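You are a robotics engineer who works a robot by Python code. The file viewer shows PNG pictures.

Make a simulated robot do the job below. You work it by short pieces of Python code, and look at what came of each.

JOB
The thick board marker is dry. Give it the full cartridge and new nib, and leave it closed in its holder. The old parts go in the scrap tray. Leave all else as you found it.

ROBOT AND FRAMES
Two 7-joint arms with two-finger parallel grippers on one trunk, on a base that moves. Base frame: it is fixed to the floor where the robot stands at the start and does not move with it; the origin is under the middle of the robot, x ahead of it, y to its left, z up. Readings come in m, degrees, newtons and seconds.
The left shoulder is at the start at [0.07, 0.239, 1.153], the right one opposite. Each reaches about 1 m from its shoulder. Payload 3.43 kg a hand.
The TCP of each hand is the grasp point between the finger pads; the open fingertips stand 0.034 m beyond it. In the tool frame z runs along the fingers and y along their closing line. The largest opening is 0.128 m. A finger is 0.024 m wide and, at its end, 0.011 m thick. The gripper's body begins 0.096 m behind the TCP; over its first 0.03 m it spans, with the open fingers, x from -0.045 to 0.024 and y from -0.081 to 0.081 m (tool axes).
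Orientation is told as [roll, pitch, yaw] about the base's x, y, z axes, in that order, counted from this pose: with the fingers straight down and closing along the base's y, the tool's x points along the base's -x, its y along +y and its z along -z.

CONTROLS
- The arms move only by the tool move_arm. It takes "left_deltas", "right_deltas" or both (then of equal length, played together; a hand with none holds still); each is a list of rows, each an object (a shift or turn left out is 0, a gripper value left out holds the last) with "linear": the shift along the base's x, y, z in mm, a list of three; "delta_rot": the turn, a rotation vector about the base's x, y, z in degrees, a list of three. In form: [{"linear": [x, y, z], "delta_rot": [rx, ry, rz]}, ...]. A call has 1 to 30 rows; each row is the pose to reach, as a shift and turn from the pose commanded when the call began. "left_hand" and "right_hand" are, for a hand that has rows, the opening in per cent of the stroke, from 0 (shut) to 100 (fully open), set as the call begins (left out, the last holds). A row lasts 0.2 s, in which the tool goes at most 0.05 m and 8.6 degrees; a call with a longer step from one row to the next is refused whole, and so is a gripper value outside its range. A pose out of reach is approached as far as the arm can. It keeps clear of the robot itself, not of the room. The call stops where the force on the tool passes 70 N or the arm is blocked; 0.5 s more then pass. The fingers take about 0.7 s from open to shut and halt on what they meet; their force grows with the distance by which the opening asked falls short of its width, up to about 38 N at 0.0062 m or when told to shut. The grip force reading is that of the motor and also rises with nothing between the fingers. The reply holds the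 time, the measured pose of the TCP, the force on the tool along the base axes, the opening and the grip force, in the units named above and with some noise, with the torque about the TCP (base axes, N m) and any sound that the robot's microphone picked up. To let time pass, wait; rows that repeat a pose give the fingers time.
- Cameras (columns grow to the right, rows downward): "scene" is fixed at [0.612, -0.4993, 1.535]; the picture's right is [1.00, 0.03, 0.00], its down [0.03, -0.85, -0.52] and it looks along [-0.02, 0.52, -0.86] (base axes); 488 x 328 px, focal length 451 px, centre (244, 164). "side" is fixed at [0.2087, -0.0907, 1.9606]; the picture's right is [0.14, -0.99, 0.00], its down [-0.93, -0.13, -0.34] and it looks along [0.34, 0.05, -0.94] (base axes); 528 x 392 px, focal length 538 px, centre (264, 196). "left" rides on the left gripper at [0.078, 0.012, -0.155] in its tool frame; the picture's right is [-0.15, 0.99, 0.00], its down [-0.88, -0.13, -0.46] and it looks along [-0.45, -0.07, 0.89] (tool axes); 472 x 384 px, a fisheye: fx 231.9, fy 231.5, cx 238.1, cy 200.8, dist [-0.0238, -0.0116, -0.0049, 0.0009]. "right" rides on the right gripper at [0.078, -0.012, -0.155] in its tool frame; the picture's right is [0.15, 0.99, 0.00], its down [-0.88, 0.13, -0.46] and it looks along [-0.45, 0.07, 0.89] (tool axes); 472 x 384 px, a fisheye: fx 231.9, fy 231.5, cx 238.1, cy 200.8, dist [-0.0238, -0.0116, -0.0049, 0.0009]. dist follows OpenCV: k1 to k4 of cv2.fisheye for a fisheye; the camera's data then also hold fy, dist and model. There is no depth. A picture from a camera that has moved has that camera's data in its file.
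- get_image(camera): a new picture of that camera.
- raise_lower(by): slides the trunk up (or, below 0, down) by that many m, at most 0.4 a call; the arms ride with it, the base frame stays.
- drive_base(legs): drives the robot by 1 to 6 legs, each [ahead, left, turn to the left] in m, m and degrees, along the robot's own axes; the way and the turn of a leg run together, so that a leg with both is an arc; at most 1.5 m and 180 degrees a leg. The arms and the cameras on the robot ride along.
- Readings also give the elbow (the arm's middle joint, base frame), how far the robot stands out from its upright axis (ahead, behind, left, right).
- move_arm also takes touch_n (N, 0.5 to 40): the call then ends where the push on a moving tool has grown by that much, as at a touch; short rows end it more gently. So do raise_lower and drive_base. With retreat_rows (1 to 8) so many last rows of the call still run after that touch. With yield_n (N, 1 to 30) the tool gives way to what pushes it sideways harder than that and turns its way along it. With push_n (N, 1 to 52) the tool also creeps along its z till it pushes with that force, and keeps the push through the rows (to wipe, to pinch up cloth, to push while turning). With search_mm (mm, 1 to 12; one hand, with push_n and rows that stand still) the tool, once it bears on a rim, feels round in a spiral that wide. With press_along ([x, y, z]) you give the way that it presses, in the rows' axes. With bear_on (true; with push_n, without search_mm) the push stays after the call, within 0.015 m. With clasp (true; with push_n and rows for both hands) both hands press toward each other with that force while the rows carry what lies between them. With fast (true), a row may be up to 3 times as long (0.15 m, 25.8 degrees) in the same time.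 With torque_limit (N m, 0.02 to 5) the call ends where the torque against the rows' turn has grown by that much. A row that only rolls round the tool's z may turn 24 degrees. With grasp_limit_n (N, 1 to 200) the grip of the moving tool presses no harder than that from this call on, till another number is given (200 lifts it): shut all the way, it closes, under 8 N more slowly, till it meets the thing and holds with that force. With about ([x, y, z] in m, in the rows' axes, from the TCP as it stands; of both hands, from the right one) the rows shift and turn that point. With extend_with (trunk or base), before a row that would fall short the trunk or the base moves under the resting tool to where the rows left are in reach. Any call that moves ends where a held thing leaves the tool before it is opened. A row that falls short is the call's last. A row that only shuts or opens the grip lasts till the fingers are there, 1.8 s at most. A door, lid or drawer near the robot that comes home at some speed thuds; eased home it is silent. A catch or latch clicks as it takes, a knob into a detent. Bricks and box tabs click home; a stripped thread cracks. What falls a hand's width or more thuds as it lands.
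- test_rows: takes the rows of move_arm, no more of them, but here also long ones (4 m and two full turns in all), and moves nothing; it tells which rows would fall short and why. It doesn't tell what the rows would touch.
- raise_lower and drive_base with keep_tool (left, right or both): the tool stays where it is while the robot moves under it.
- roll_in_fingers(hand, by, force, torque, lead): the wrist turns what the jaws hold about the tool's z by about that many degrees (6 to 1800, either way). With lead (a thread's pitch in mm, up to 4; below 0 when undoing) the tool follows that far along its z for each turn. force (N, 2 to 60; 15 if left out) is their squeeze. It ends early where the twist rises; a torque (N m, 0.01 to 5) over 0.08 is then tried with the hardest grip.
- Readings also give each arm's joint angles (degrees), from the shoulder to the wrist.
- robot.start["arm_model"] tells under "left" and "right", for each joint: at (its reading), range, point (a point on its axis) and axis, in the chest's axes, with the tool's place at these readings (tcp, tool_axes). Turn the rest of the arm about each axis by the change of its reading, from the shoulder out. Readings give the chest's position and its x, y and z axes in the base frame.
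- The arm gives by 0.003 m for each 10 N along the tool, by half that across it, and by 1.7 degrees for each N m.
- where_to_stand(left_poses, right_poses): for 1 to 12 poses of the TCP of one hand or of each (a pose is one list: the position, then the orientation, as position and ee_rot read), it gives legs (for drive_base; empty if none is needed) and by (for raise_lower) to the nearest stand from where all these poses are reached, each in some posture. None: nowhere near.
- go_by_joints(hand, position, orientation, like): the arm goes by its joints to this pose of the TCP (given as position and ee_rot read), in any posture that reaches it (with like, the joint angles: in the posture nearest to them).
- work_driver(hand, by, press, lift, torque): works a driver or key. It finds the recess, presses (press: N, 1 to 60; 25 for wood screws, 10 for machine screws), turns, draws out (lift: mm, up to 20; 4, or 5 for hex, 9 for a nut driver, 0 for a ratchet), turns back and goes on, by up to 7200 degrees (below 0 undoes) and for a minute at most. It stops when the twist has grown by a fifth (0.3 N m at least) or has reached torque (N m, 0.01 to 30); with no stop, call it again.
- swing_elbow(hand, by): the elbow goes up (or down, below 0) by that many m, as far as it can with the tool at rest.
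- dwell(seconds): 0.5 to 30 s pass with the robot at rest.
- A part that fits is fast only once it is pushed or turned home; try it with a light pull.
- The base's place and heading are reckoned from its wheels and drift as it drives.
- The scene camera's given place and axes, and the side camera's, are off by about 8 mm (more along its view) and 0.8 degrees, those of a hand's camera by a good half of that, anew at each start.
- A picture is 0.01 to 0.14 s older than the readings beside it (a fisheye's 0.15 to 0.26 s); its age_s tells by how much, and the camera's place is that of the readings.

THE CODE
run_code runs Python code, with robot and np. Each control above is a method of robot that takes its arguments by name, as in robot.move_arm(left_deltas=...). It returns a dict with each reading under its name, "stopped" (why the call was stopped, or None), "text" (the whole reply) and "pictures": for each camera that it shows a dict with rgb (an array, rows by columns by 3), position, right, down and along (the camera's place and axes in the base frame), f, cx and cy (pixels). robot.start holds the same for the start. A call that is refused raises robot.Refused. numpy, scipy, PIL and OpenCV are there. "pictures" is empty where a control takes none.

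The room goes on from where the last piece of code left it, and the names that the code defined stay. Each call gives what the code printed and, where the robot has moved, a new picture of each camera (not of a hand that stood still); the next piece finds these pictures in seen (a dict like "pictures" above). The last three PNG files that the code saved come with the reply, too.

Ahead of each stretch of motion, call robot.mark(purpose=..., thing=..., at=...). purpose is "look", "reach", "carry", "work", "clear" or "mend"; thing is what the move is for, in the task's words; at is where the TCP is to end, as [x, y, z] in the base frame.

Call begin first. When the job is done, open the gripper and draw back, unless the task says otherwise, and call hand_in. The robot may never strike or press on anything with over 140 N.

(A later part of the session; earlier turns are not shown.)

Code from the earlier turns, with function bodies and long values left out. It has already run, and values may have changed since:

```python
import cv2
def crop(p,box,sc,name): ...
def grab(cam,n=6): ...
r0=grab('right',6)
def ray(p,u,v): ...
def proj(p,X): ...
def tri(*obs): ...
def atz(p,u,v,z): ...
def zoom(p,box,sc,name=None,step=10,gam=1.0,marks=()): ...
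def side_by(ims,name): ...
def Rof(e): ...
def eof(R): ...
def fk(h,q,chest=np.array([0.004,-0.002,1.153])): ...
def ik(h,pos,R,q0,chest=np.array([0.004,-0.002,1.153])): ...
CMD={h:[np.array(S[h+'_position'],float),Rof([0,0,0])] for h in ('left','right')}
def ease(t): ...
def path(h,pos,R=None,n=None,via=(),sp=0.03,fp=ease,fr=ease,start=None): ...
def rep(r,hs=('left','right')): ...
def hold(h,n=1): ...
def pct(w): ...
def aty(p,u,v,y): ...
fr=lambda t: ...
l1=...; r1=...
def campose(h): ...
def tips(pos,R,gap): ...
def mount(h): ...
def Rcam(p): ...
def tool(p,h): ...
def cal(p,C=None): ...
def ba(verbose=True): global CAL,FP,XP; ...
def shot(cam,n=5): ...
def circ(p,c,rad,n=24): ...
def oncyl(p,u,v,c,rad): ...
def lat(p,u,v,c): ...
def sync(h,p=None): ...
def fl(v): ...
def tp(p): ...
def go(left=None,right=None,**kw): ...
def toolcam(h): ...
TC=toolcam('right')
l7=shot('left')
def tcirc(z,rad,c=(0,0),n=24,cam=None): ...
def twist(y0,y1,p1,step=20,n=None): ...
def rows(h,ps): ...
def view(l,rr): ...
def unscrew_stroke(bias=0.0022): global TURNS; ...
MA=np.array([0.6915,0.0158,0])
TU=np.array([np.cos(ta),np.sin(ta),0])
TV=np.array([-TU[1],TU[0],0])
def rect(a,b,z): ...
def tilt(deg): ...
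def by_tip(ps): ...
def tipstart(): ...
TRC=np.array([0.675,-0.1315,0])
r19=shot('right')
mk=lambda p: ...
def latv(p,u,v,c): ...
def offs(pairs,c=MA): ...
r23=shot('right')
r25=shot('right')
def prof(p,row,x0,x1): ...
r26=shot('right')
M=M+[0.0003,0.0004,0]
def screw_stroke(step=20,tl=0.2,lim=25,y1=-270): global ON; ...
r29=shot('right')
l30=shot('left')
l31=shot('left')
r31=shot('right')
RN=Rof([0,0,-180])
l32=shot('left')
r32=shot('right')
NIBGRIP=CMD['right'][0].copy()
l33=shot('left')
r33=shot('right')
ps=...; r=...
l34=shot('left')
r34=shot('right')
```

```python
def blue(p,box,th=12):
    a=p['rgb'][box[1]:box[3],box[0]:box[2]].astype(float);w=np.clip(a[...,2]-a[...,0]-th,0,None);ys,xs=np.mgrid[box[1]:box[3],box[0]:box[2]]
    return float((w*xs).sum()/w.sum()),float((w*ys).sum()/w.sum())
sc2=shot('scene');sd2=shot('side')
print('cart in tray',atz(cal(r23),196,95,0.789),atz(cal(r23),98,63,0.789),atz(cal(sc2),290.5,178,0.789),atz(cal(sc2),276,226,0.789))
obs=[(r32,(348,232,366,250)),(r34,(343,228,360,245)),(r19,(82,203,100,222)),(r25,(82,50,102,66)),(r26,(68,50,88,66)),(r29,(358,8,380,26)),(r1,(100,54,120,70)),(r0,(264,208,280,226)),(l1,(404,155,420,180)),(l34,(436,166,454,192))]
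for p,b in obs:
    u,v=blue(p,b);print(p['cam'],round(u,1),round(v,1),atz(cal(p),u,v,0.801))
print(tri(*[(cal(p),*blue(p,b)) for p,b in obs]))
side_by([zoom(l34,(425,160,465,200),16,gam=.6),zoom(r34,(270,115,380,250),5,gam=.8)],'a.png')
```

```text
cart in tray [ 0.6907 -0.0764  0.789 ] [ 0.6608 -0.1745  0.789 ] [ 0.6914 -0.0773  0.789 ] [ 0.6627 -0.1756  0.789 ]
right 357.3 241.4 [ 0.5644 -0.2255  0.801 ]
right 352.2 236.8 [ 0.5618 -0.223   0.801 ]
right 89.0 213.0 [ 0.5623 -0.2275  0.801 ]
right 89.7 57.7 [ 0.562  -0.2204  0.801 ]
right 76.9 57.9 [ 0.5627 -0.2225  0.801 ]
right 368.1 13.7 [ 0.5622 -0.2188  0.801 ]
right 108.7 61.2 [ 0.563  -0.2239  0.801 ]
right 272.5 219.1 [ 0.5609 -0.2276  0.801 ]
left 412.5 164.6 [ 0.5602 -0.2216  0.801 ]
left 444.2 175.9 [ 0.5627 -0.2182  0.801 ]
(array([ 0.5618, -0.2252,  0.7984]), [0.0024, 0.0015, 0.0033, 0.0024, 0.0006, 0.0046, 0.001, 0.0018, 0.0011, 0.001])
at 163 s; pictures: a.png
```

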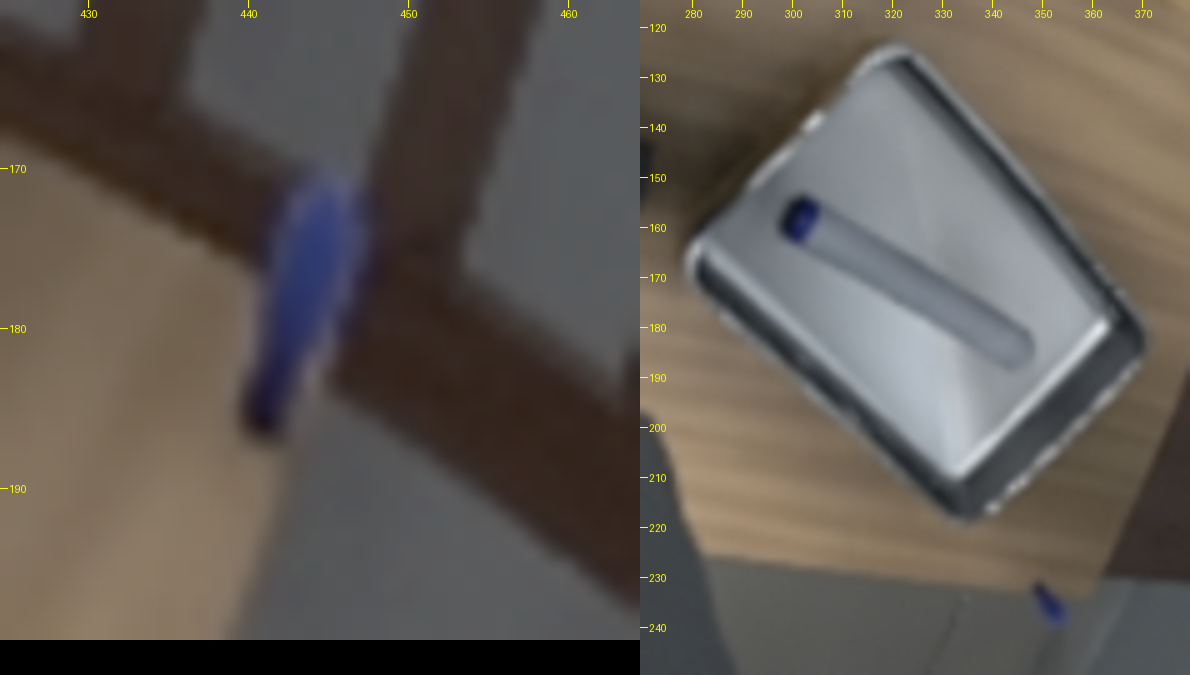

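```python
ca,cb=np.array([0.691,-0.077,0]),np.array([0.6617,-0.175,0]);cn=np.cross((cb-ca)/np.linalg.norm(cb-ca),[0,0,1])
best=None
for x in np.arange(0.61,0.66,0.001):
    for y in np.arange(-0.18,-0.12,0.001):
        cs=np.array([[x+i*0.012,y+j*0.020,0] for i in(-1,1) for j in(-1,1)])
        c=min((0.071-abs((cs-TRC)@TU)).min(),(0.047-abs((cs-TRC)@TV)).min(),abs((np.array([x,y,0])-ca)@cn)-0.0174-0.008)
        if best is None or c>best[0]:best=(c,x,y)
print(best)
D=np.array([best[1],best[2],0])
robot.mark(purpose='carry',thing='old nib: into the scrap tray',at=fl(D+[0,0,0.832]))
r=go(right=path('right',D+[0,0,0.845],n=9,via=[D+[0.01,0.02,0.99],D+[0,0,0.93]]))
r=go(right=path('right',D+[0,0,0.8315],n=3),touch_n=2.5)
l35=shot('left');r35=shot('right');a,b=tp(r35)
side_by([zoom(l35,(275,115,460,220),4.5,gam=.7,step=20),zoom(r35,(170,110,370,260),3.3,step=20)],'a.png')
```

```text
(np.float64(0.005450970244717648), np.float64(0.635), np.float64(-0.15599999999999997))
t 165.6 stopped: None
  left [0.6814, 0.0231, 0.8397] [-0.9, 78.5, 144.6] F [0.0, 1.4, 0.3] M [0.04, -0.04, 0.02] gap 0.0229 gf 37.9
  right [0.6325, -0.1542, 0.8465] [-0.1, -0.3, -179.5] F [-0.2, 0.3, 0.3] M [0.02, -0.01, -0.01] gap 0.0066 gf 20.9
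  > right joints allow a turn about the tool's z of: [110.0, -230.0]
t 166.7 stopped: None
  left [0.6814, 0.0231, 0.8397] [-0.9, 78.4, 144.6] F [0.6, 0.7, -0.2] M [0.09, -0.03, 0.03] gap 0.0229 gf 38.6
  right [0.6338, -0.153, 0.8337] [-0.1, -0.3, -179.6] F [0.2, -1.3, -0.1] M [0.01, 0.01, -0.01] gap 0.0066 gf 20.4
  > right joints allow a turn about the tool's z of: [110.0, -230.0]
right tool [ 0.6344 -0.1543  0.8338] [-8.0000e-02 -3.5000e-01 -1.7966e+02] cmd [ 0.635  -0.156   0.8315]
at 167 s; pictures: scene, right, side, a.png
```

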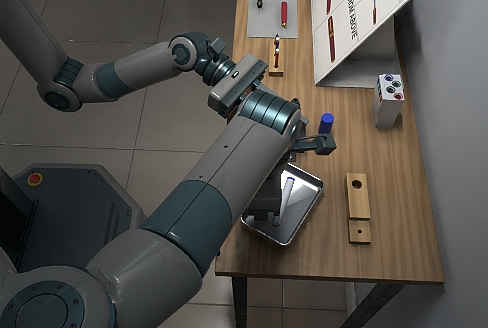

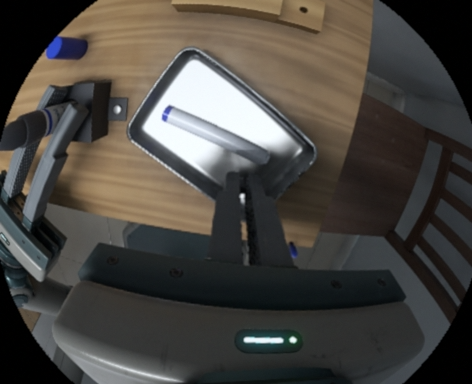

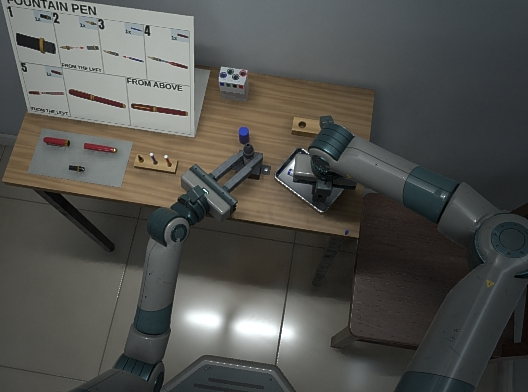

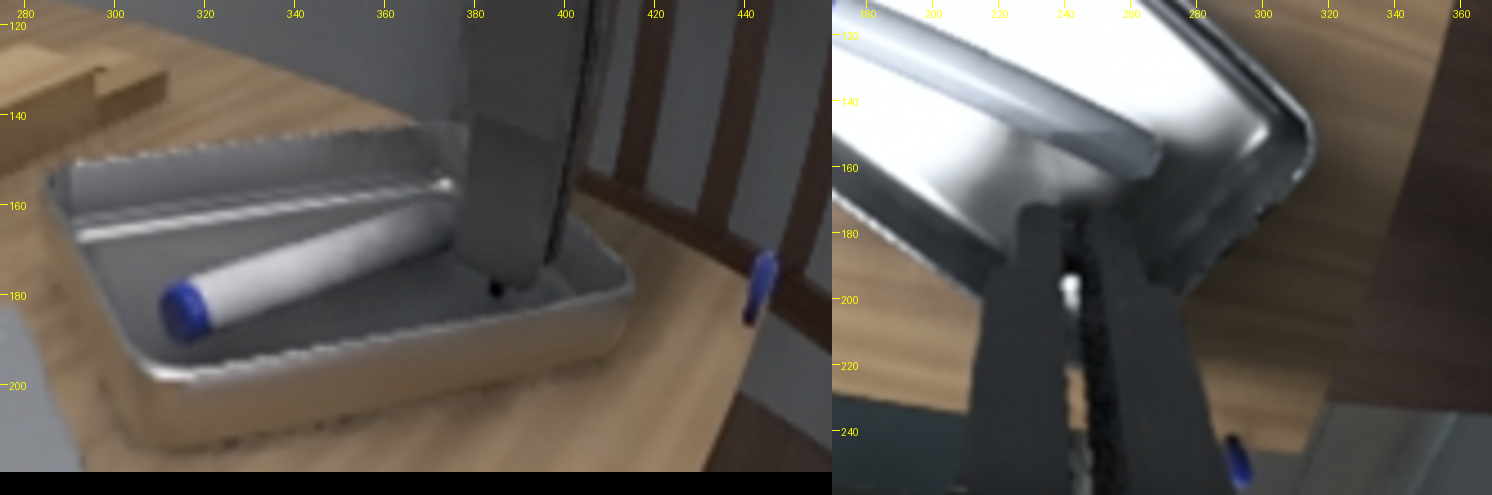

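```python
print(atz(cal(r35),*blue(r35,(285,238,300,260),5),0.801))
robot.mark(purpose='clear',thing='old nib',at=fl(CMD['right'][0]))
r=go(right=hold('right'),right_hand=pct(0.020))
NN=np.array([0.5635,-0.2265,0])
robot.mark(purpose='reach',thing='new nib',at=fl(NN+[0,0,0.829]))
ps=path('right',NN+[0,0,0.856],n=7,via=[D+[0,0,0.90],NN+[0,0,0.90]])
r=go(right=ps+ps[-1:])
l36=shot('left',8);r36=shot('right',8);a,b=tp(r36)
mk=lambda p:[proj(cal(p),x) for x in tips(a,b,0.020).values()]+[proj(cal(p),a+b@[0,0,z]) for z in(0.048,0.064,0.077)]
side_by([zoom(l36,(420,135,472,200),13,gam=.6,marks=mk(l36)),zoom(r36,(215,155,270,205),15,gam=.6,marks=mk(r36))],'a.png')
```

```text
[ 0.5649 -0.2235  0.801 ]
t 167.0 stopped: None
  left [0.6814, 0.0231, 0.8397] [-0.9, 78.5, 144.5] F [1.9, 1.3, 0.7] M [0.04, -0.03, 0.0] gap 0.0229 gf 38.0
  right [0.6338, -0.1534, 0.8334] [-0.1, -0.3, -179.5] F [1.2, 0.2, 0.0] M [0.0, 0.02, -0.03] gap 0.0196 gf 0.1
  > right joints allow a turn about the tool's z of: [110.0, -230.0]
t 168.9 stopped: None
  left [0.6814, 0.023, 0.8397] [-1.2, 78.3, 144.4] F [1.2, 2.3, -1.1] M [0.06, -0.02, 0.04] gap 0.0229 gf 38.5
  right [0.5597, -0.2228, 0.857] [-0.1, -0.4, -179.7] F [0.5, 0.7, -0.3] M [0.01, 0.01, -0.02] gap 0.0196 gf 0.0
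  > right joints allow a turn about the tool's z of: [100.0, -230.0]
right tool [ 0.5597 -0.2264  0.8579] [-1.3000e-01 -4.2000e-01 -1.7976e+02] cmd [ 0.5635 -0.2265  0.856 ]
at 169 s; pictures: scene, right, side, a.png
```

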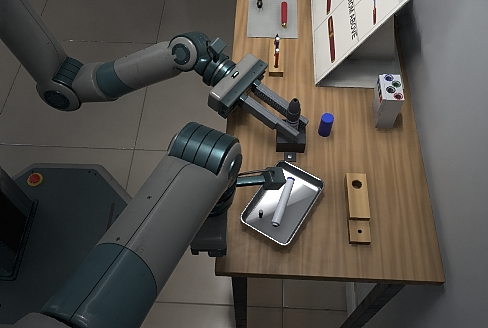

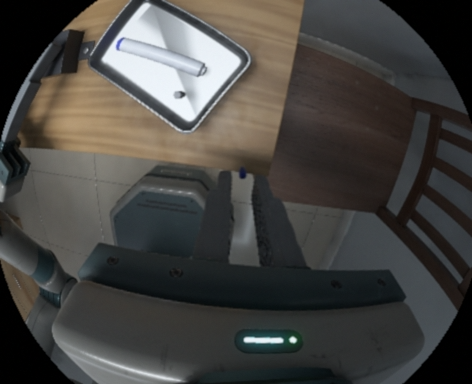

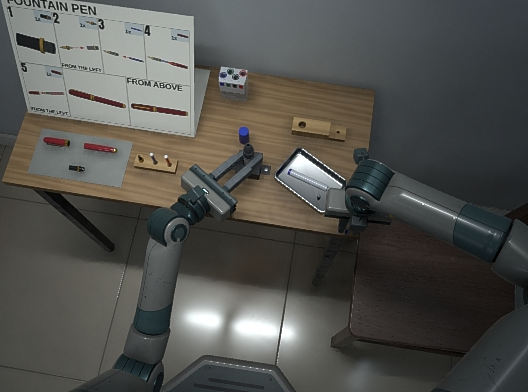

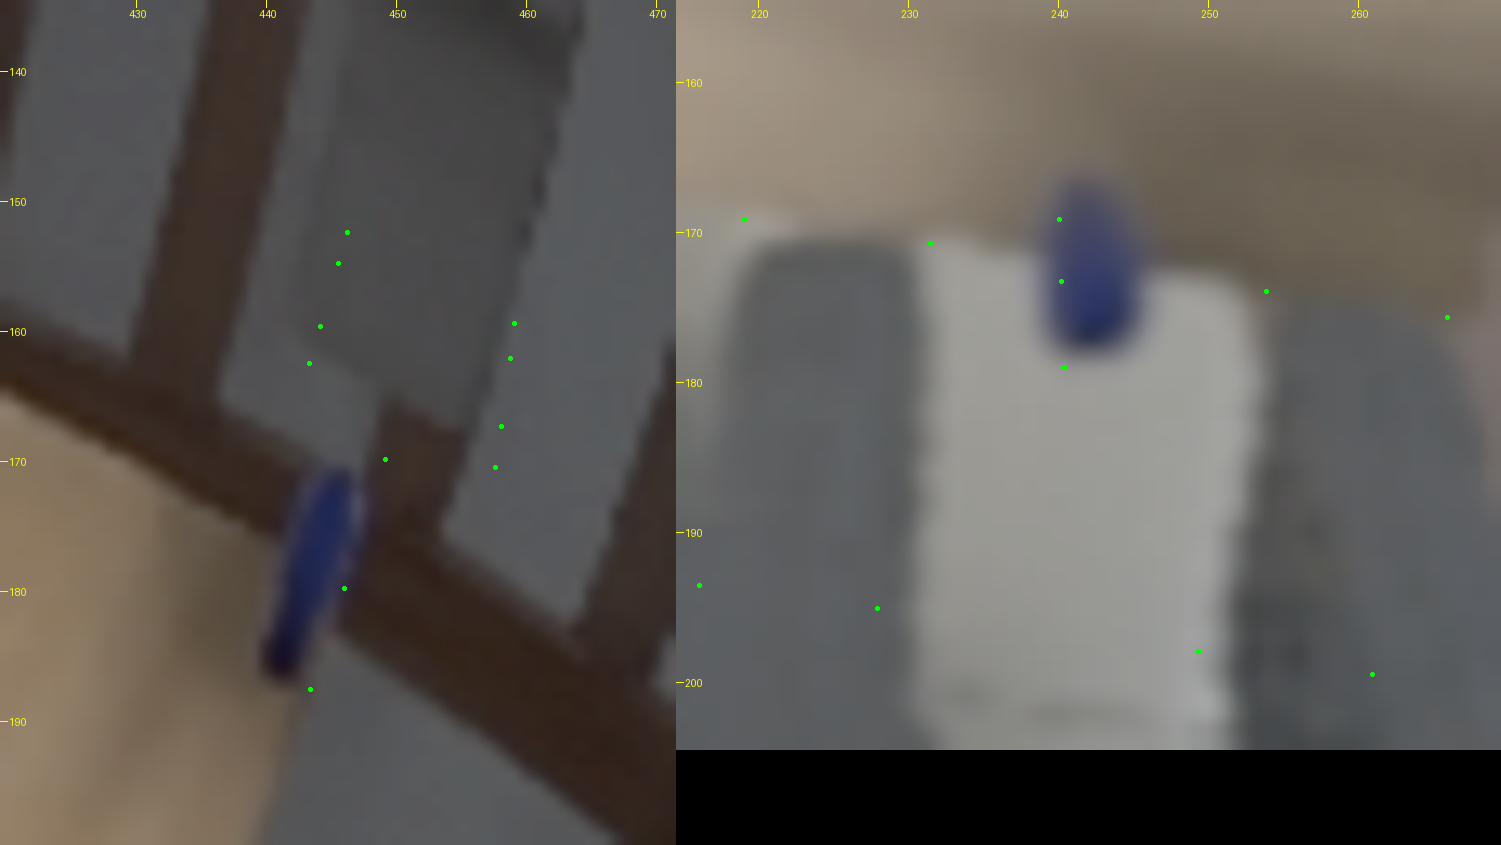

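```python
c=CMD['right'][0]
ps=path('right',c+[0.0014,-0.001,-0.0278],n=5,via=[c+[0.0014,-0.001,-0.008]])
r=go(right=ps+ps[-1:])
l37=shot('left',8);r37=shot('right',8);a,b=tp(r37)
mk=lambda p:[proj(cal(p),a+b@[0,0,z]) for z in(0.021,0.037,0.049)]
side_by([zoom(l37,(420,135,472,200),10,gam=.6),zoom(r37,(215,160,270,210),14,gam=.6,marks=mk(r37)),zoom(r33,(228,160,258,210),14,gam=.6)],'a.png')
```

```text
t 170.3 stopped: None
  left [0.6814, 0.023, 0.8396] [-1.2, 78.3, 144.3] F [0.4, 1.8, -1.8] M [0.05, -0.02, 0.06] gap 0.0229 gf 38.3
  right [0.5611, -0.2276, 0.8299] [-0.1, -0.4, -179.7] F [-0.3, 0.3, -0.6] M [-0.01, -0.03, -0.02] gap 0.0196 gf 0.1
  > right joints allow a turn about the tool's z of: [100.0, -230.0]
right tool [ 0.5618 -0.2273  0.8303] [-1.1000e-01 -5.4000e-01 -1.7974e+02] cmd [ 0.5649 -0.2275  0.8282]
at 170 s; pictures: scene, right, side, a.png
```

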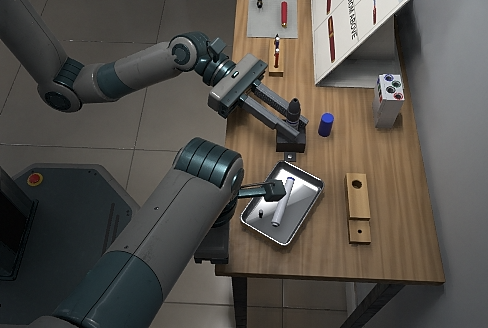

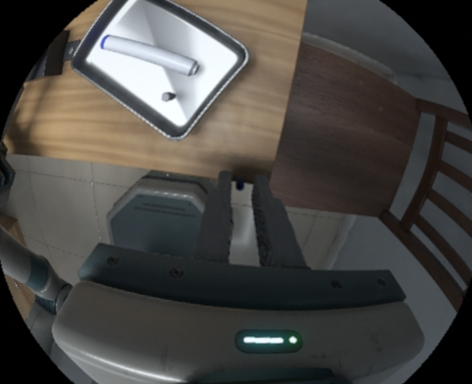

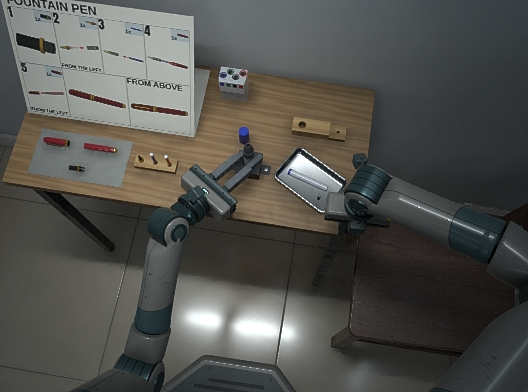

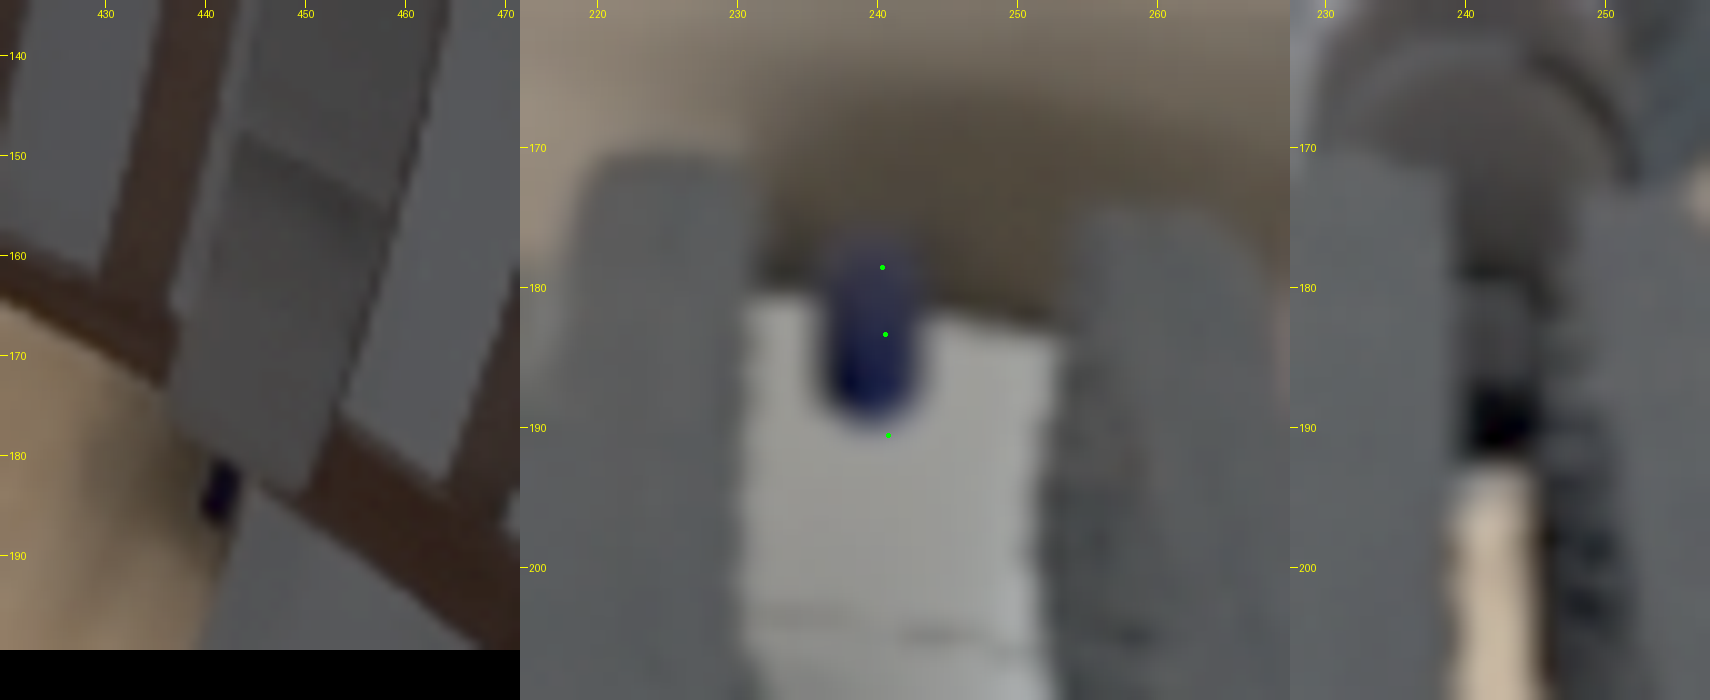

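```python
c=CMD['right'][0]
ps=[(c+[0.0016,0.0018,-0.0007],RN)]*2
r=go(right=ps)
l38=shot('left',8);r38=shot('right',8);a,b=tp(r38)
side_by([zoom(l38,(420,135,472,200),10,gam=.6),zoom(r38,(215,160,270,210),14,gam=.6,marks=mk(r38)),zoom(r33,(228,160,258,210),14,gam=.6)],'a.png')
```

```text
t 170.8 stopped: None
  left [0.6814, 0.023, 0.8397] [-1.1, 78.5, 144.4] F [1.0, 1.9, -0.5] M [0.08, -0.03, 0.04] gap 0.0229 gf 38.1
  right [0.5635, -0.2248, 0.8288] [-0.1, -0.4, -179.7] F [0.3, 0.2, -0.2] M [0.0, 0.01, 0.0] gap 0.0196 gf 0.1
  > right joints allow a turn about the tool's z of: [100.0, -230.0]
right tool [ 0.5622 -0.2265  0.8283] [-3.0000e-02 -5.8000e-01 -1.7976e+02] cmd [ 0.5665 -0.2257  0.8275]
at 171 s; pictures: scene, side, a.png
```

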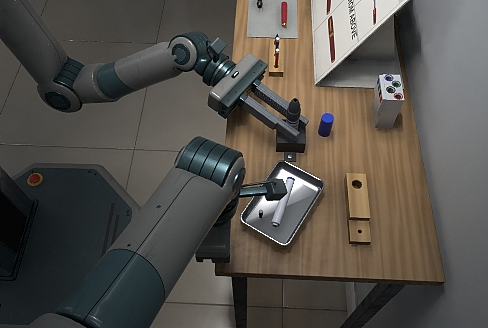

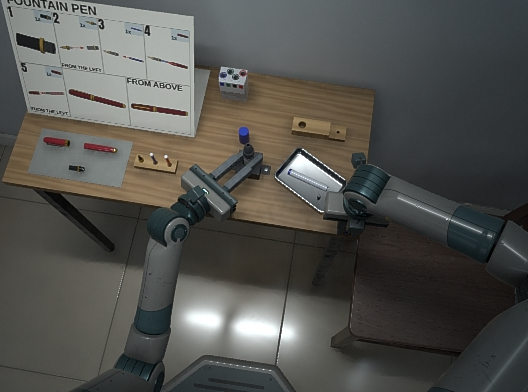

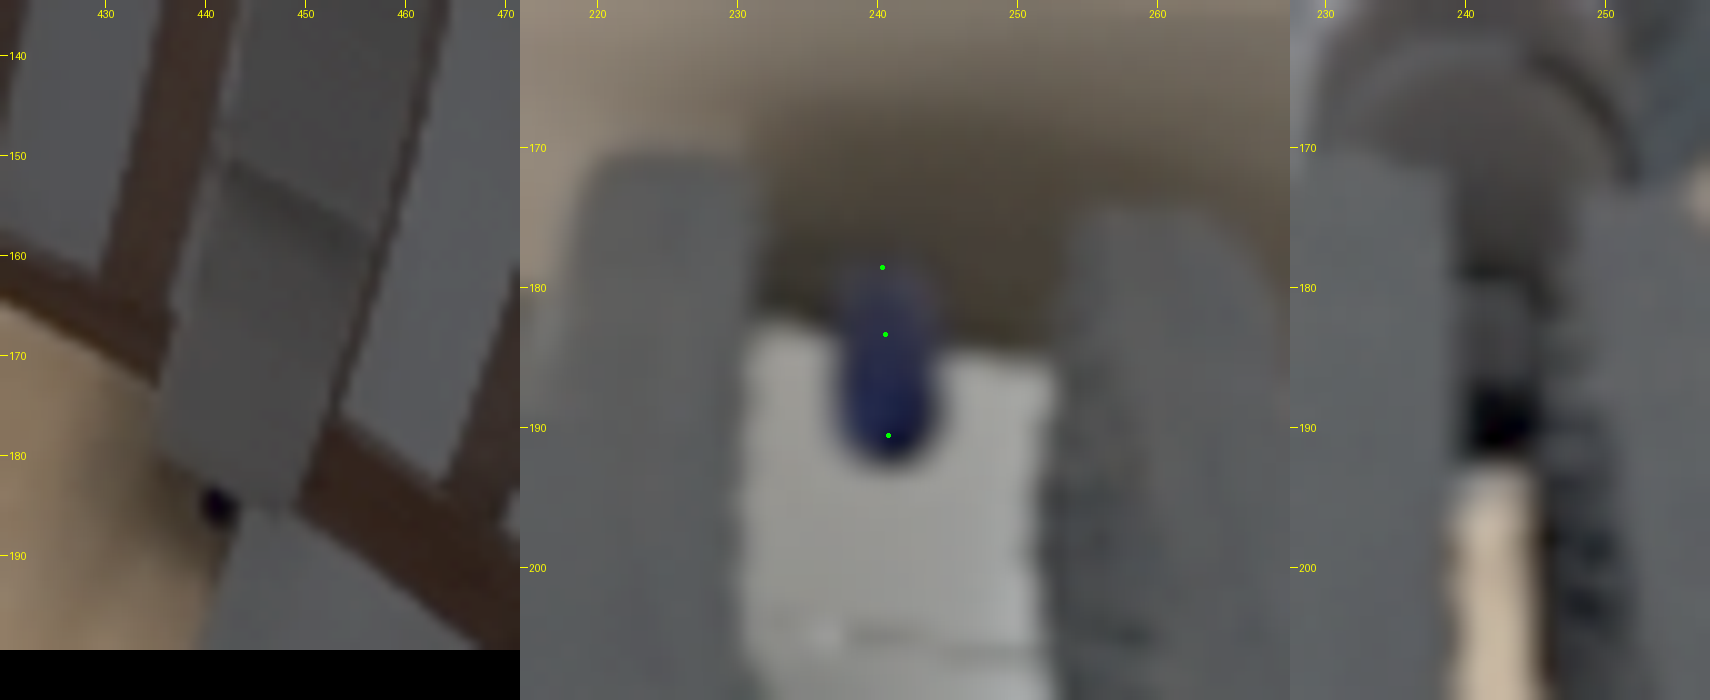

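```python
zf=aty(cal(l38),442,183.2,-0.2255+0.0195);zn=aty(cal(l38),441,187.2,-0.2255+0.0028);print(zf,zn,zf[2]-zn[2])
dz=max(0,0.0137-(zf[2]-zn[2]));dz=min(dz,0.0015)
c=CMD['right'][0]
r=go(right=[(c+[0,0.0005,dz],RN)]*3,right_hand=0,grasp_limit_n=18)
l39=shot('left');r39=shot('right');a,b=tp(r39)
side_by([zoom(l39,(420,135,472,200),10,gam=.6),zoom(r39,(215,160,270,210),14,gam=.6,marks=mk(r39)),zoom(r33,(228,160,258,210),14,gam=.6)],'a.png')
```

```text
[ 0.5639 -0.206   0.796 ] [ 0.5631 -0.2227  0.7813] 0.014700000000000046
t 172.2 stopped: None
  left [0.6814, 0.023, 0.8397] [-1.1, 78.4, 144.4] F [2.3, 2.5, -0.3] M [0.07, -0.04, 0.03] gap 0.0229 gf 38.2
  right [0.5644, -0.2239, 0.8286] [-0.2, -0.2, -179.6] F [-0.5, -1.2, -0.2] M [-0.03, 0.01, 0.02] gap 0.0068 gf 27.7
  > right joints allow a turn about the tool's z of: [100.0, -230.0]
right tool [ 0.5639 -0.224   0.8281] [  -0.32   -0.43 -179.77] cmd [ 0.5665 -0.2252  0.8275]
at 172 s; pictures: scene, right, side, a.png
```

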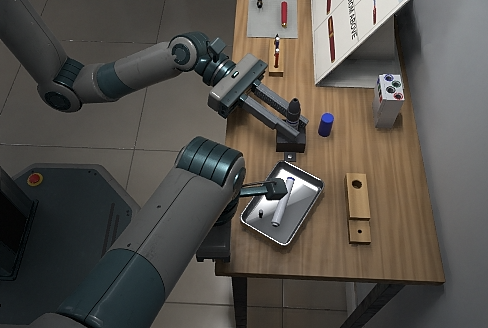

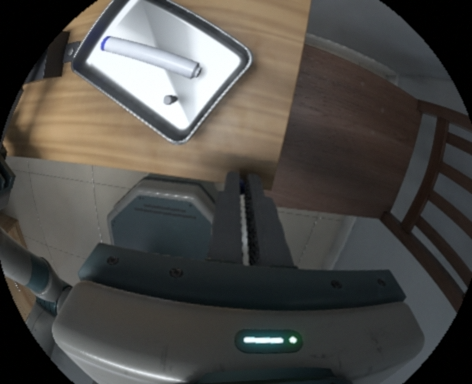

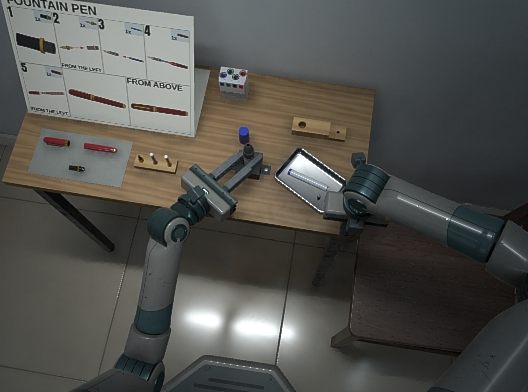

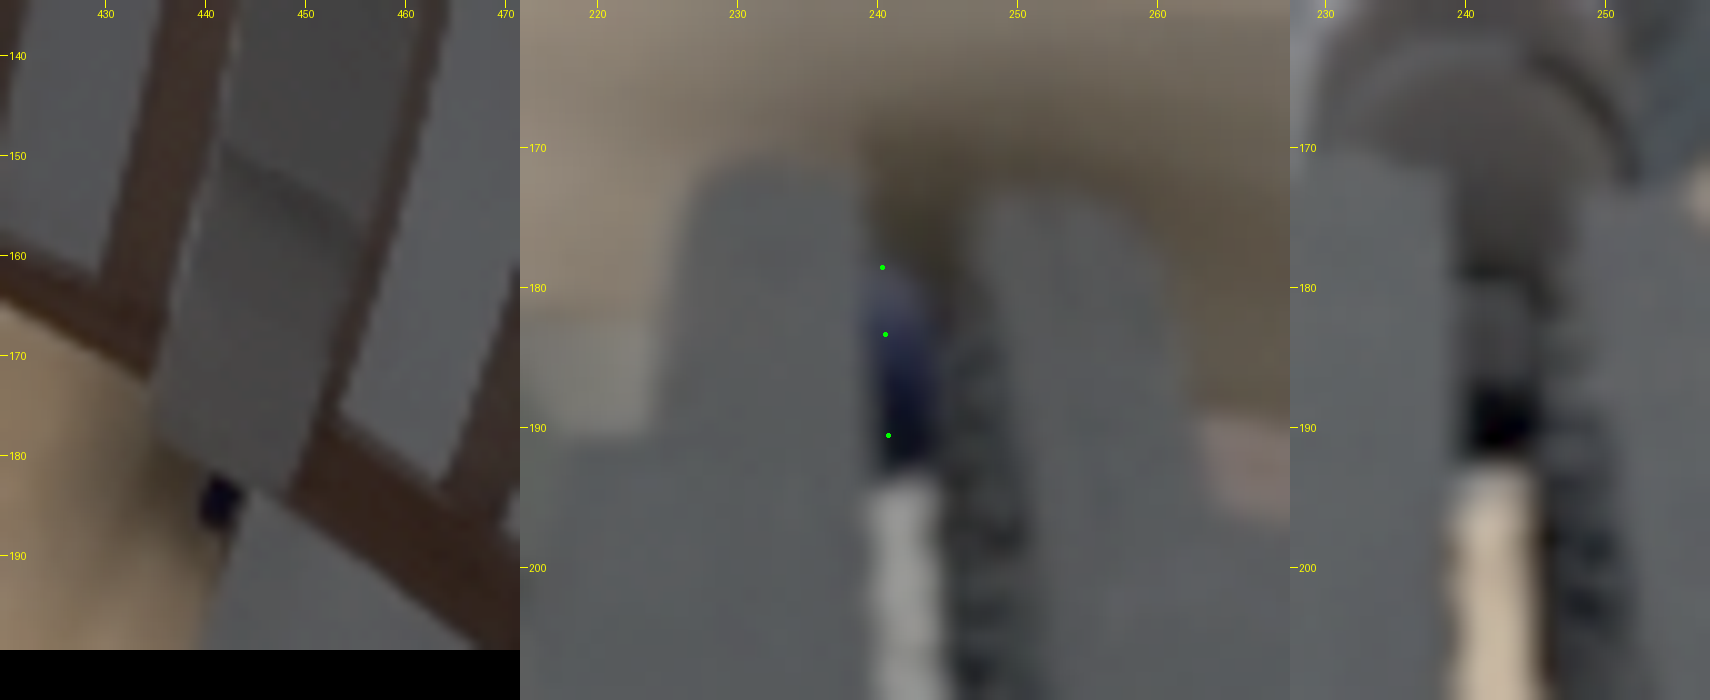

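```python
c=CMD['right'][0]
robot.mark(purpose='carry',thing='new nib: into the front section',at=fl(NIBGRIP))
ps=path('right',NIBGRIP+[0,0,0.019],n=13,via=[c+[0,0,0.13],NIBGRIP+[-0.03,-0.06,0.06],NIBGRIP+[0,0,0.06]],fp=lambda t:0.25*t+0.75*t*t*(3-2*t))
r=go(right=ps+ps[-1:])
l40=shot('left',8);r40=shot('right',8);a,b=tp(r40)
side_by([zoom(l34,(205,55,245,115),10,gam=.6),zoom(l40,(205,55,245,115),10,gam=.6),zoom(r34,(225,145,260,200),11,gam=.6),zoom(r40,(225,145,260,200),11,gam=.6)],'a.png')
```

```text
t 175.6 stopped: None
  left [0.6814, 0.0233, 0.8397] [-0.3, 78.5, 145.0] F [0.0, -0.1, 0.0] M [0.0, 0.01, 0.05] gap 0.0229 gf 38.1
  right [0.6895, 0.016, 0.9646] [0.0, -0.1, -179.7] F [0.0, 0.7, -0.3] M [0.0, -0.02, -0.01] gap 0.0068 gf 28.1
  > right joints allow a turn about the tool's z of: [110.0, -230.0]
right tool [0.6888 0.015  0.9639] [-1.3000e-01 -2.6000e-01 -1.7974e+02] cmd [0.6921 0.0146 0.9635]
at 176 s; pictures: scene, right, side, a.png
```

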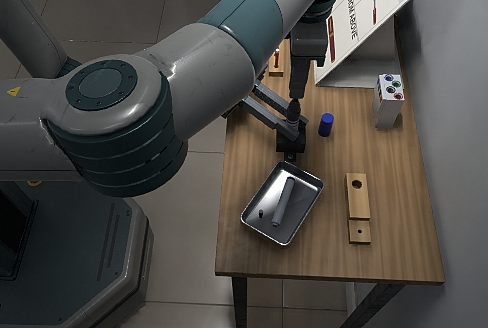

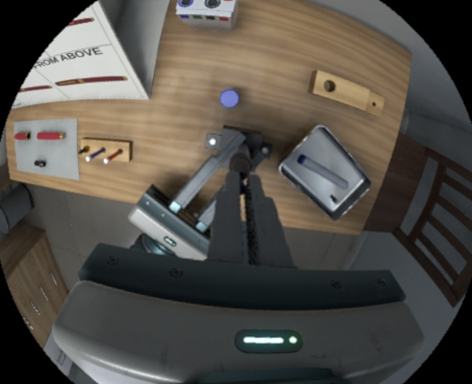

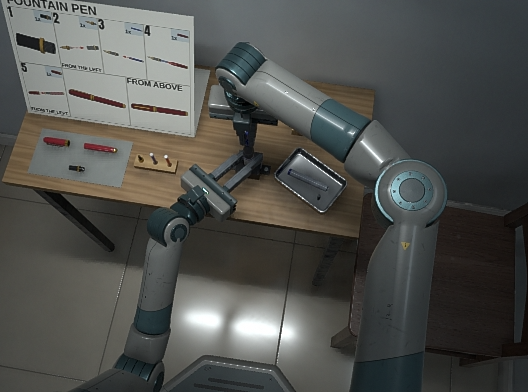

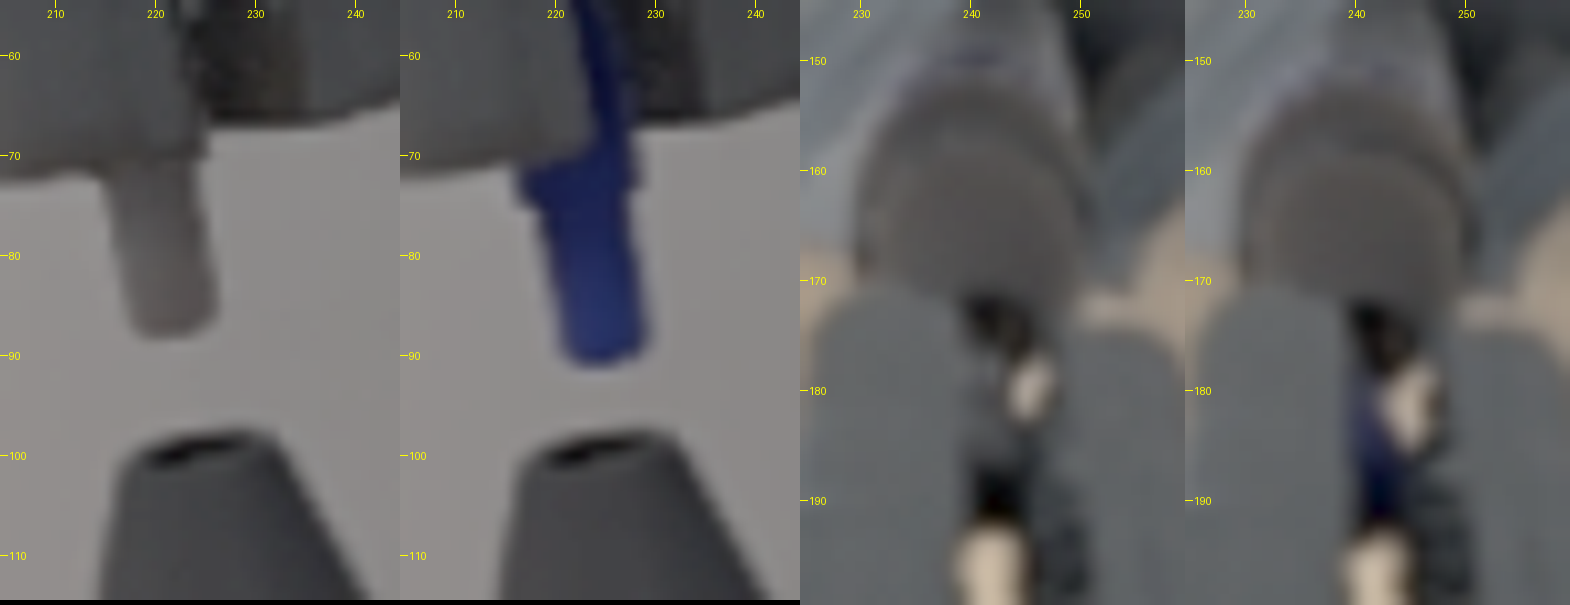

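```python
def shift(pa,pb,box,rad=4):
    A=cv2.resize(pa['rgb'][box[1]:box[3],box[0]:box[2]].astype(np.float32),None,fx=10,fy=10,interpolation=cv2.INTER_CUBIC)
    Bm=cv2.resize(pb['rgb'][box[1]-rad:box[3]+rad,box[0]-rad:box[2]+rad].astype(np.float32),None,fx=10,fy=10,interpolation=cv2.INTER_CUBIC)
    m=cv2.matchTemplate(Bm,A,cv2.TM_CCOEFF_NORMED);_,mx,_,l=cv2.minMaxLoc(m);return round(l[0]/10-rad,2),round(l[1]/10-rad,2),round(mx,2)
print('ring',shift(r34,r40,(226,149,255,168)),'cap',shift(r34,r40,(216,84,244,110)),'fingerL',shift(l34,l40,(238,50,254,70)),'cone',shift(l34,l40,(212,95,240,112)))
def edges(p,row,x0,x1):
    g=p['rgb'][row-1:row+2,x0:x1].astype(float).mean((0,2));d=np.diff(g);out=[]
    for s in(-1,1):
        i=np.argmax(s*d);w=np.clip(s*d[max(i-2,0):i+3],0,None);out.append(x0+0.5+max(i-2,0)+(w*np.arange(len(w))).sum()/w.sum())
    return out
for p,rw in((l40,78),(l40,85),(l40,104),(l40,108),(l34,82),(l32,85),(l32,94)):
    e=edges(p,rw,211,235 if rw<100 else 243);print(rw,np.round(e,1),lat(l40,np.mean(e),rw,MA))
for p,rw,z in((r32,168,0.068),(r33,166,0.072),(r34,163,0.088),(r40,163,0.087)):
    e=edges(p,rw,225,257);print(np.round(e,1),atz(TC,np.mean(e),rw,z))
```

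```text
ring (-0.4, 1.0, 0.98) cap (-0.5, 0.6, 1.0) fingerL (-0.2, -0.2, 1.0) cone (0.0, 0.0, 1.0)
78 [218.3 228. ] (0.37, 0.9233)
85 [219.9 229.1] (0.45, 0.9186)
104 [215.9 235.6] (-0.85, 0.9059)
108 [215.1 237.8] (-0.83, 0.9032)
82 [216.6 225.9] (-1.18, 0.9209)
85 [215.3 228. ] (-1.27, 0.9189)
94 [217.  229.6] (-1.25, 0.9129)
[229. 232.] [ 0.0029 -0.0105  0.068 ]
[229.  250.4] [ 0.0051 -0.0012  0.072 ]
[229.2 251.2] [ 0.0035 -0.0002  0.088 ]
[229.  251.1] [ 0.0038 -0.0005  0.087 ]
at 176 s; pictures: none, as the robot has not moved
```

```python
c=CMD['right'][0]
r=go(right=[(c+[0.0023,0.0003,-0.0025],RN)]*3)
l41=shot('left',8);r41=shot('right',8);a,b=tp(r41)
for p,rw in((l41,82),(l41,89)):
    e=edges(p,rw,211,235);print(rw,np.round(e,1),lat(l40,np.mean(e),rw,MA))
print('ring',shift(r40,r41,(226,149,255,168),5))
side_by([zoom(l41,(205,55,245,115),12,gam=.6),zoom(r40,(225,145,260,200),13,gam=.5),zoom(r41,(225,145,260,200),13,gam=.5)],'a.png')
```

```text
t 176.2 stopped: None
  left [0.6814, 0.0233, 0.8397] [-0.3, 78.5, 145.0] F [0.8, 0.2, -0.5] M [0.03, -0.02, 0.03] gap 0.0229 gf 37.7
  right [0.6917, 0.016, 0.9616] [0.0, -0.1, -179.7] F [0.3, -0.2, -0.1] M [0.01, 0.02, 0.0] gap 0.0068 gf 27.9
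  > right joints allow a turn about the tool's z of: [110.0, -230.0]
right tool [0.6916 0.0147 0.9613] [-6.0000e-02 -2.6000e-01 -1.7979e+02] cmd [0.6944 0.0149 0.961 ]
82 [218.  227.4] (-0.33, 0.9208)
89 [219.3 228.6] (-0.33, 0.9161)
ring (-0.5, 2.1, 0.97)
at 176 s; pictures: scene, side, a.png
```

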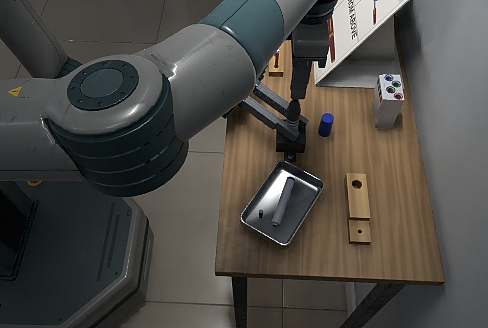

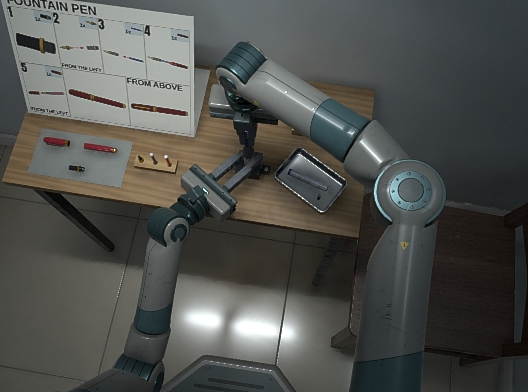

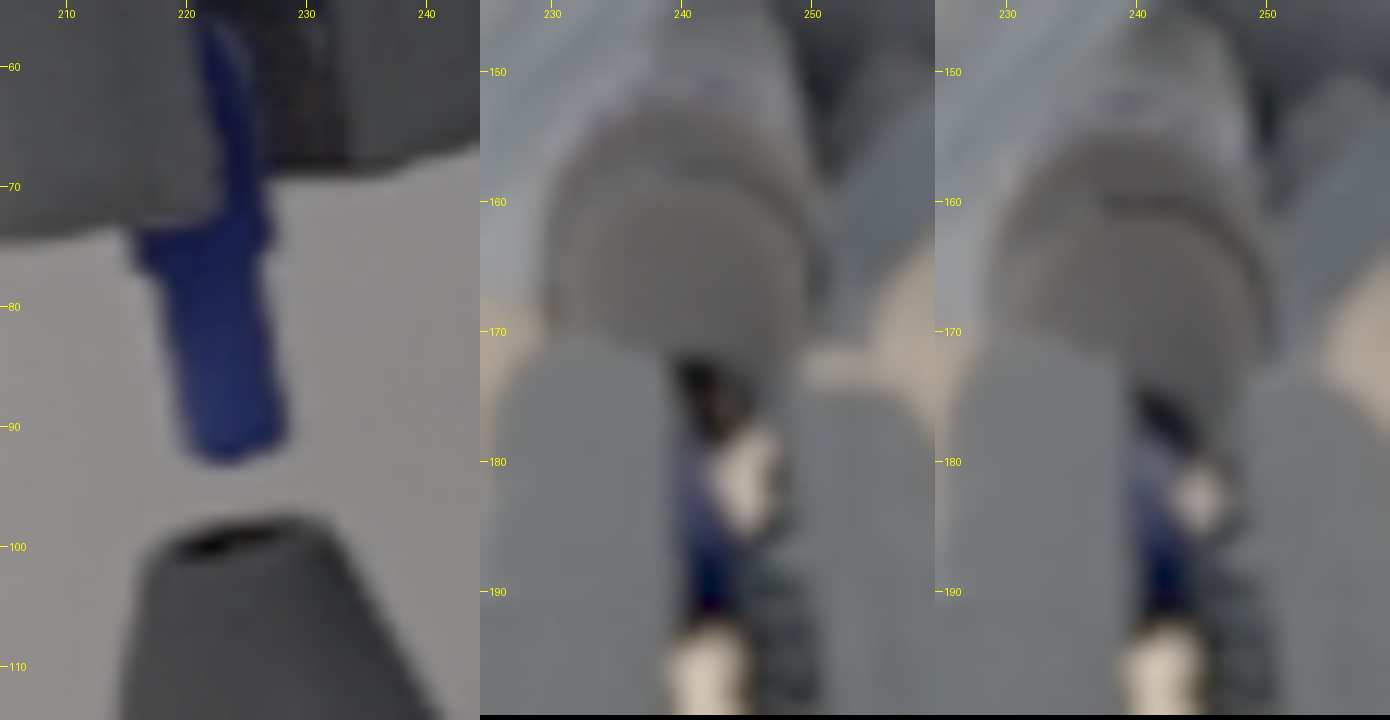

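```python
c=CMD['right'][0]+[-0.0001,0.0003,0];NB=np.array([c[0],c[1],0])
ps=[(NB+[0,0,z],RN) for z in np.arange(0.9595,0.9434,-0.0016)]
r=go(right=ps,touch_n=3.5)
l42=shot('left',8);r42=shot('right',8);a,b=tp(r42)
side_by([zoom(l42,(205,55,245,115),12,gam=.6),zoom(l33,(205,55,245,115),12,gam=.6),zoom(r42,(225,145,260,200),13,gam=.5)],'a.png')
```

```text
t 178.6 stopped: stopped in row 9 (right hand): the force on the tool changed by as much as was asked; the commanded pose now lies on the row's line, as far along as the tool got
  left [0.6814, 0.0233, 0.8398] [-0.1, 78.5, 145.3] F [2.1, 0.8, -1.2] M [-0.05, 0.03, -0.01] gap 0.0229 gf 37.7
  right [0.6922, 0.0151, 0.9518] [0.0, -0.1, -179.7] F [-0.2, -0.5, 0.3] M [-0.01, -0.01, 0.01] gap 0.0068 gf 28.0
  > right joints allow a turn about the tool's z of: [110.0, -230.0]
  > stopped in row 9 (right hand): the force on the tool changed by as much as was asked; the commanded pose now lies on the row's line, as far along as the tool got
right tool [0.6924 0.0153 0.9512] [-6.0000e-02 -3.0000e-01 -1.7967e+02] cmd [0.6943 0.0152 0.9518]
at 179 s; pictures: scene, right, side, a.png
```

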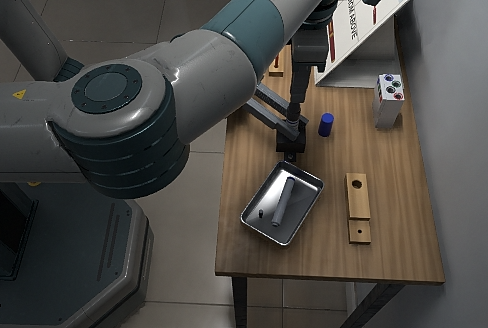

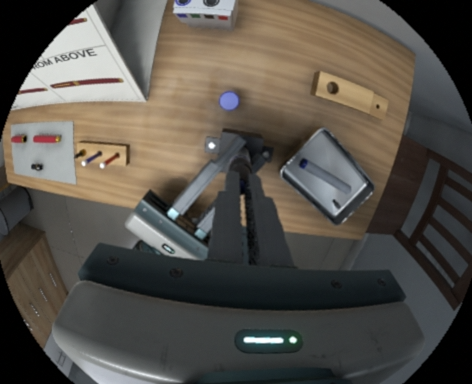

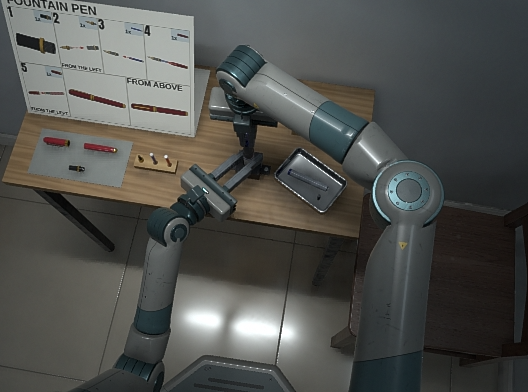

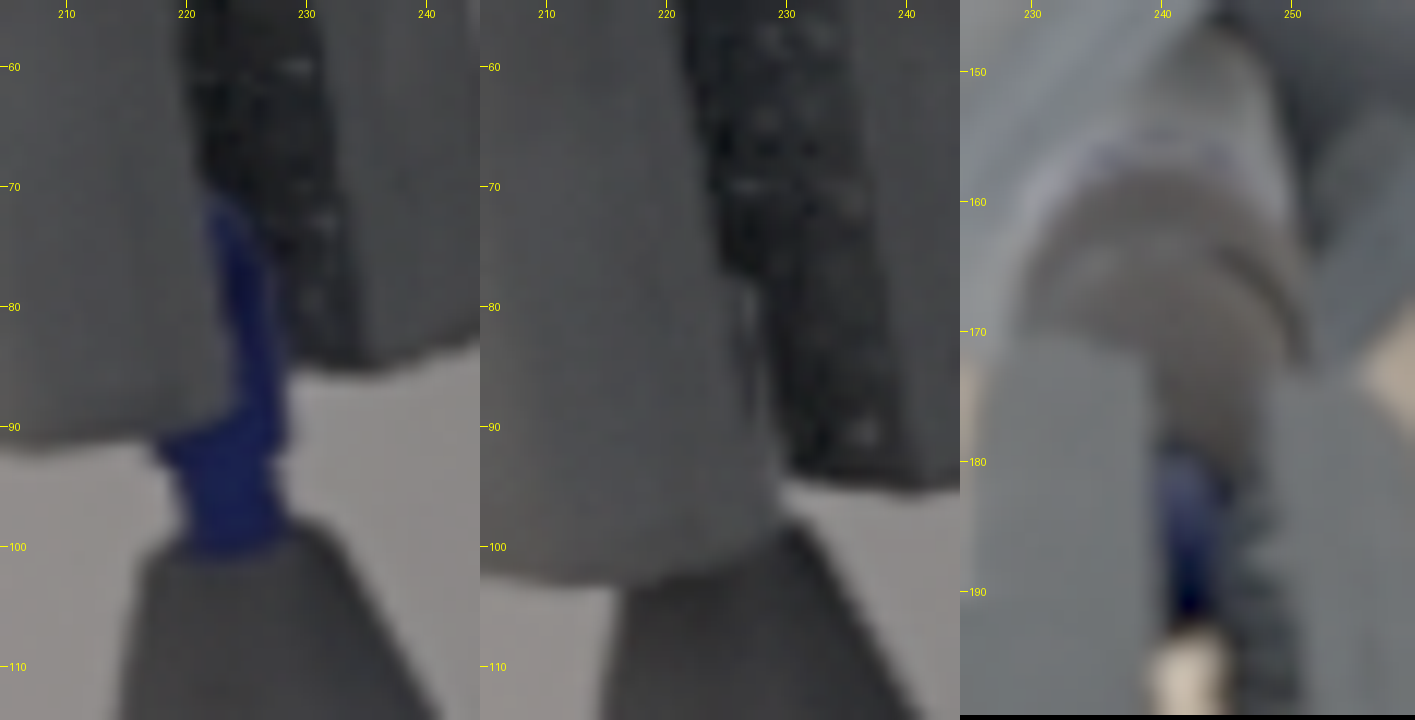

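```python
robot.mark(purpose='work',thing='new nib: press home',at=fl(NB+[0,0,0.946]))
ps=[(NB+[0,0,z],RN) for z in np.linspace(0.9505,0.9425,6)]
r=go(right=ps+ps[-1:]*2,touch_n=16)
l43=shot('left',8);r43=shot('right',8);a,b=tp(r43)
side_by([zoom(l43,(205,55,245,115),12,gam=.6),zoom(l42,(205,55,245,115),12,gam=.6),zoom(r43,(225,145,260,200),13,gam=.5)],'a.png')
```

```text
t 180.3 stopped: None
  left [0.6813, 0.0236, 0.8395] [0.5, 78.5, 145.8] F [1.1, 0.5, -0.6] M [-0.08, 0.04, 0.01] gap 0.0229 gf 37.8
  right [0.6925, 0.0173, 0.9468] [0.0, -0.1, -179.7] F [-1.4, -2.0, 7.1] M [-0.08, 0.07, 0.03] gap 0.0068 gf 27.7
  > right joints allow a turn about the tool's z of: [110.0, -230.0]
  > heard: snap
right tool [0.6907 0.0157 0.9465] [-5.0000e-02 -2.7000e-01 -1.7978e+02] cmd [0.6943 0.0152 0.9425]
at 180 s; pictures: scene, right, side, a.png
```

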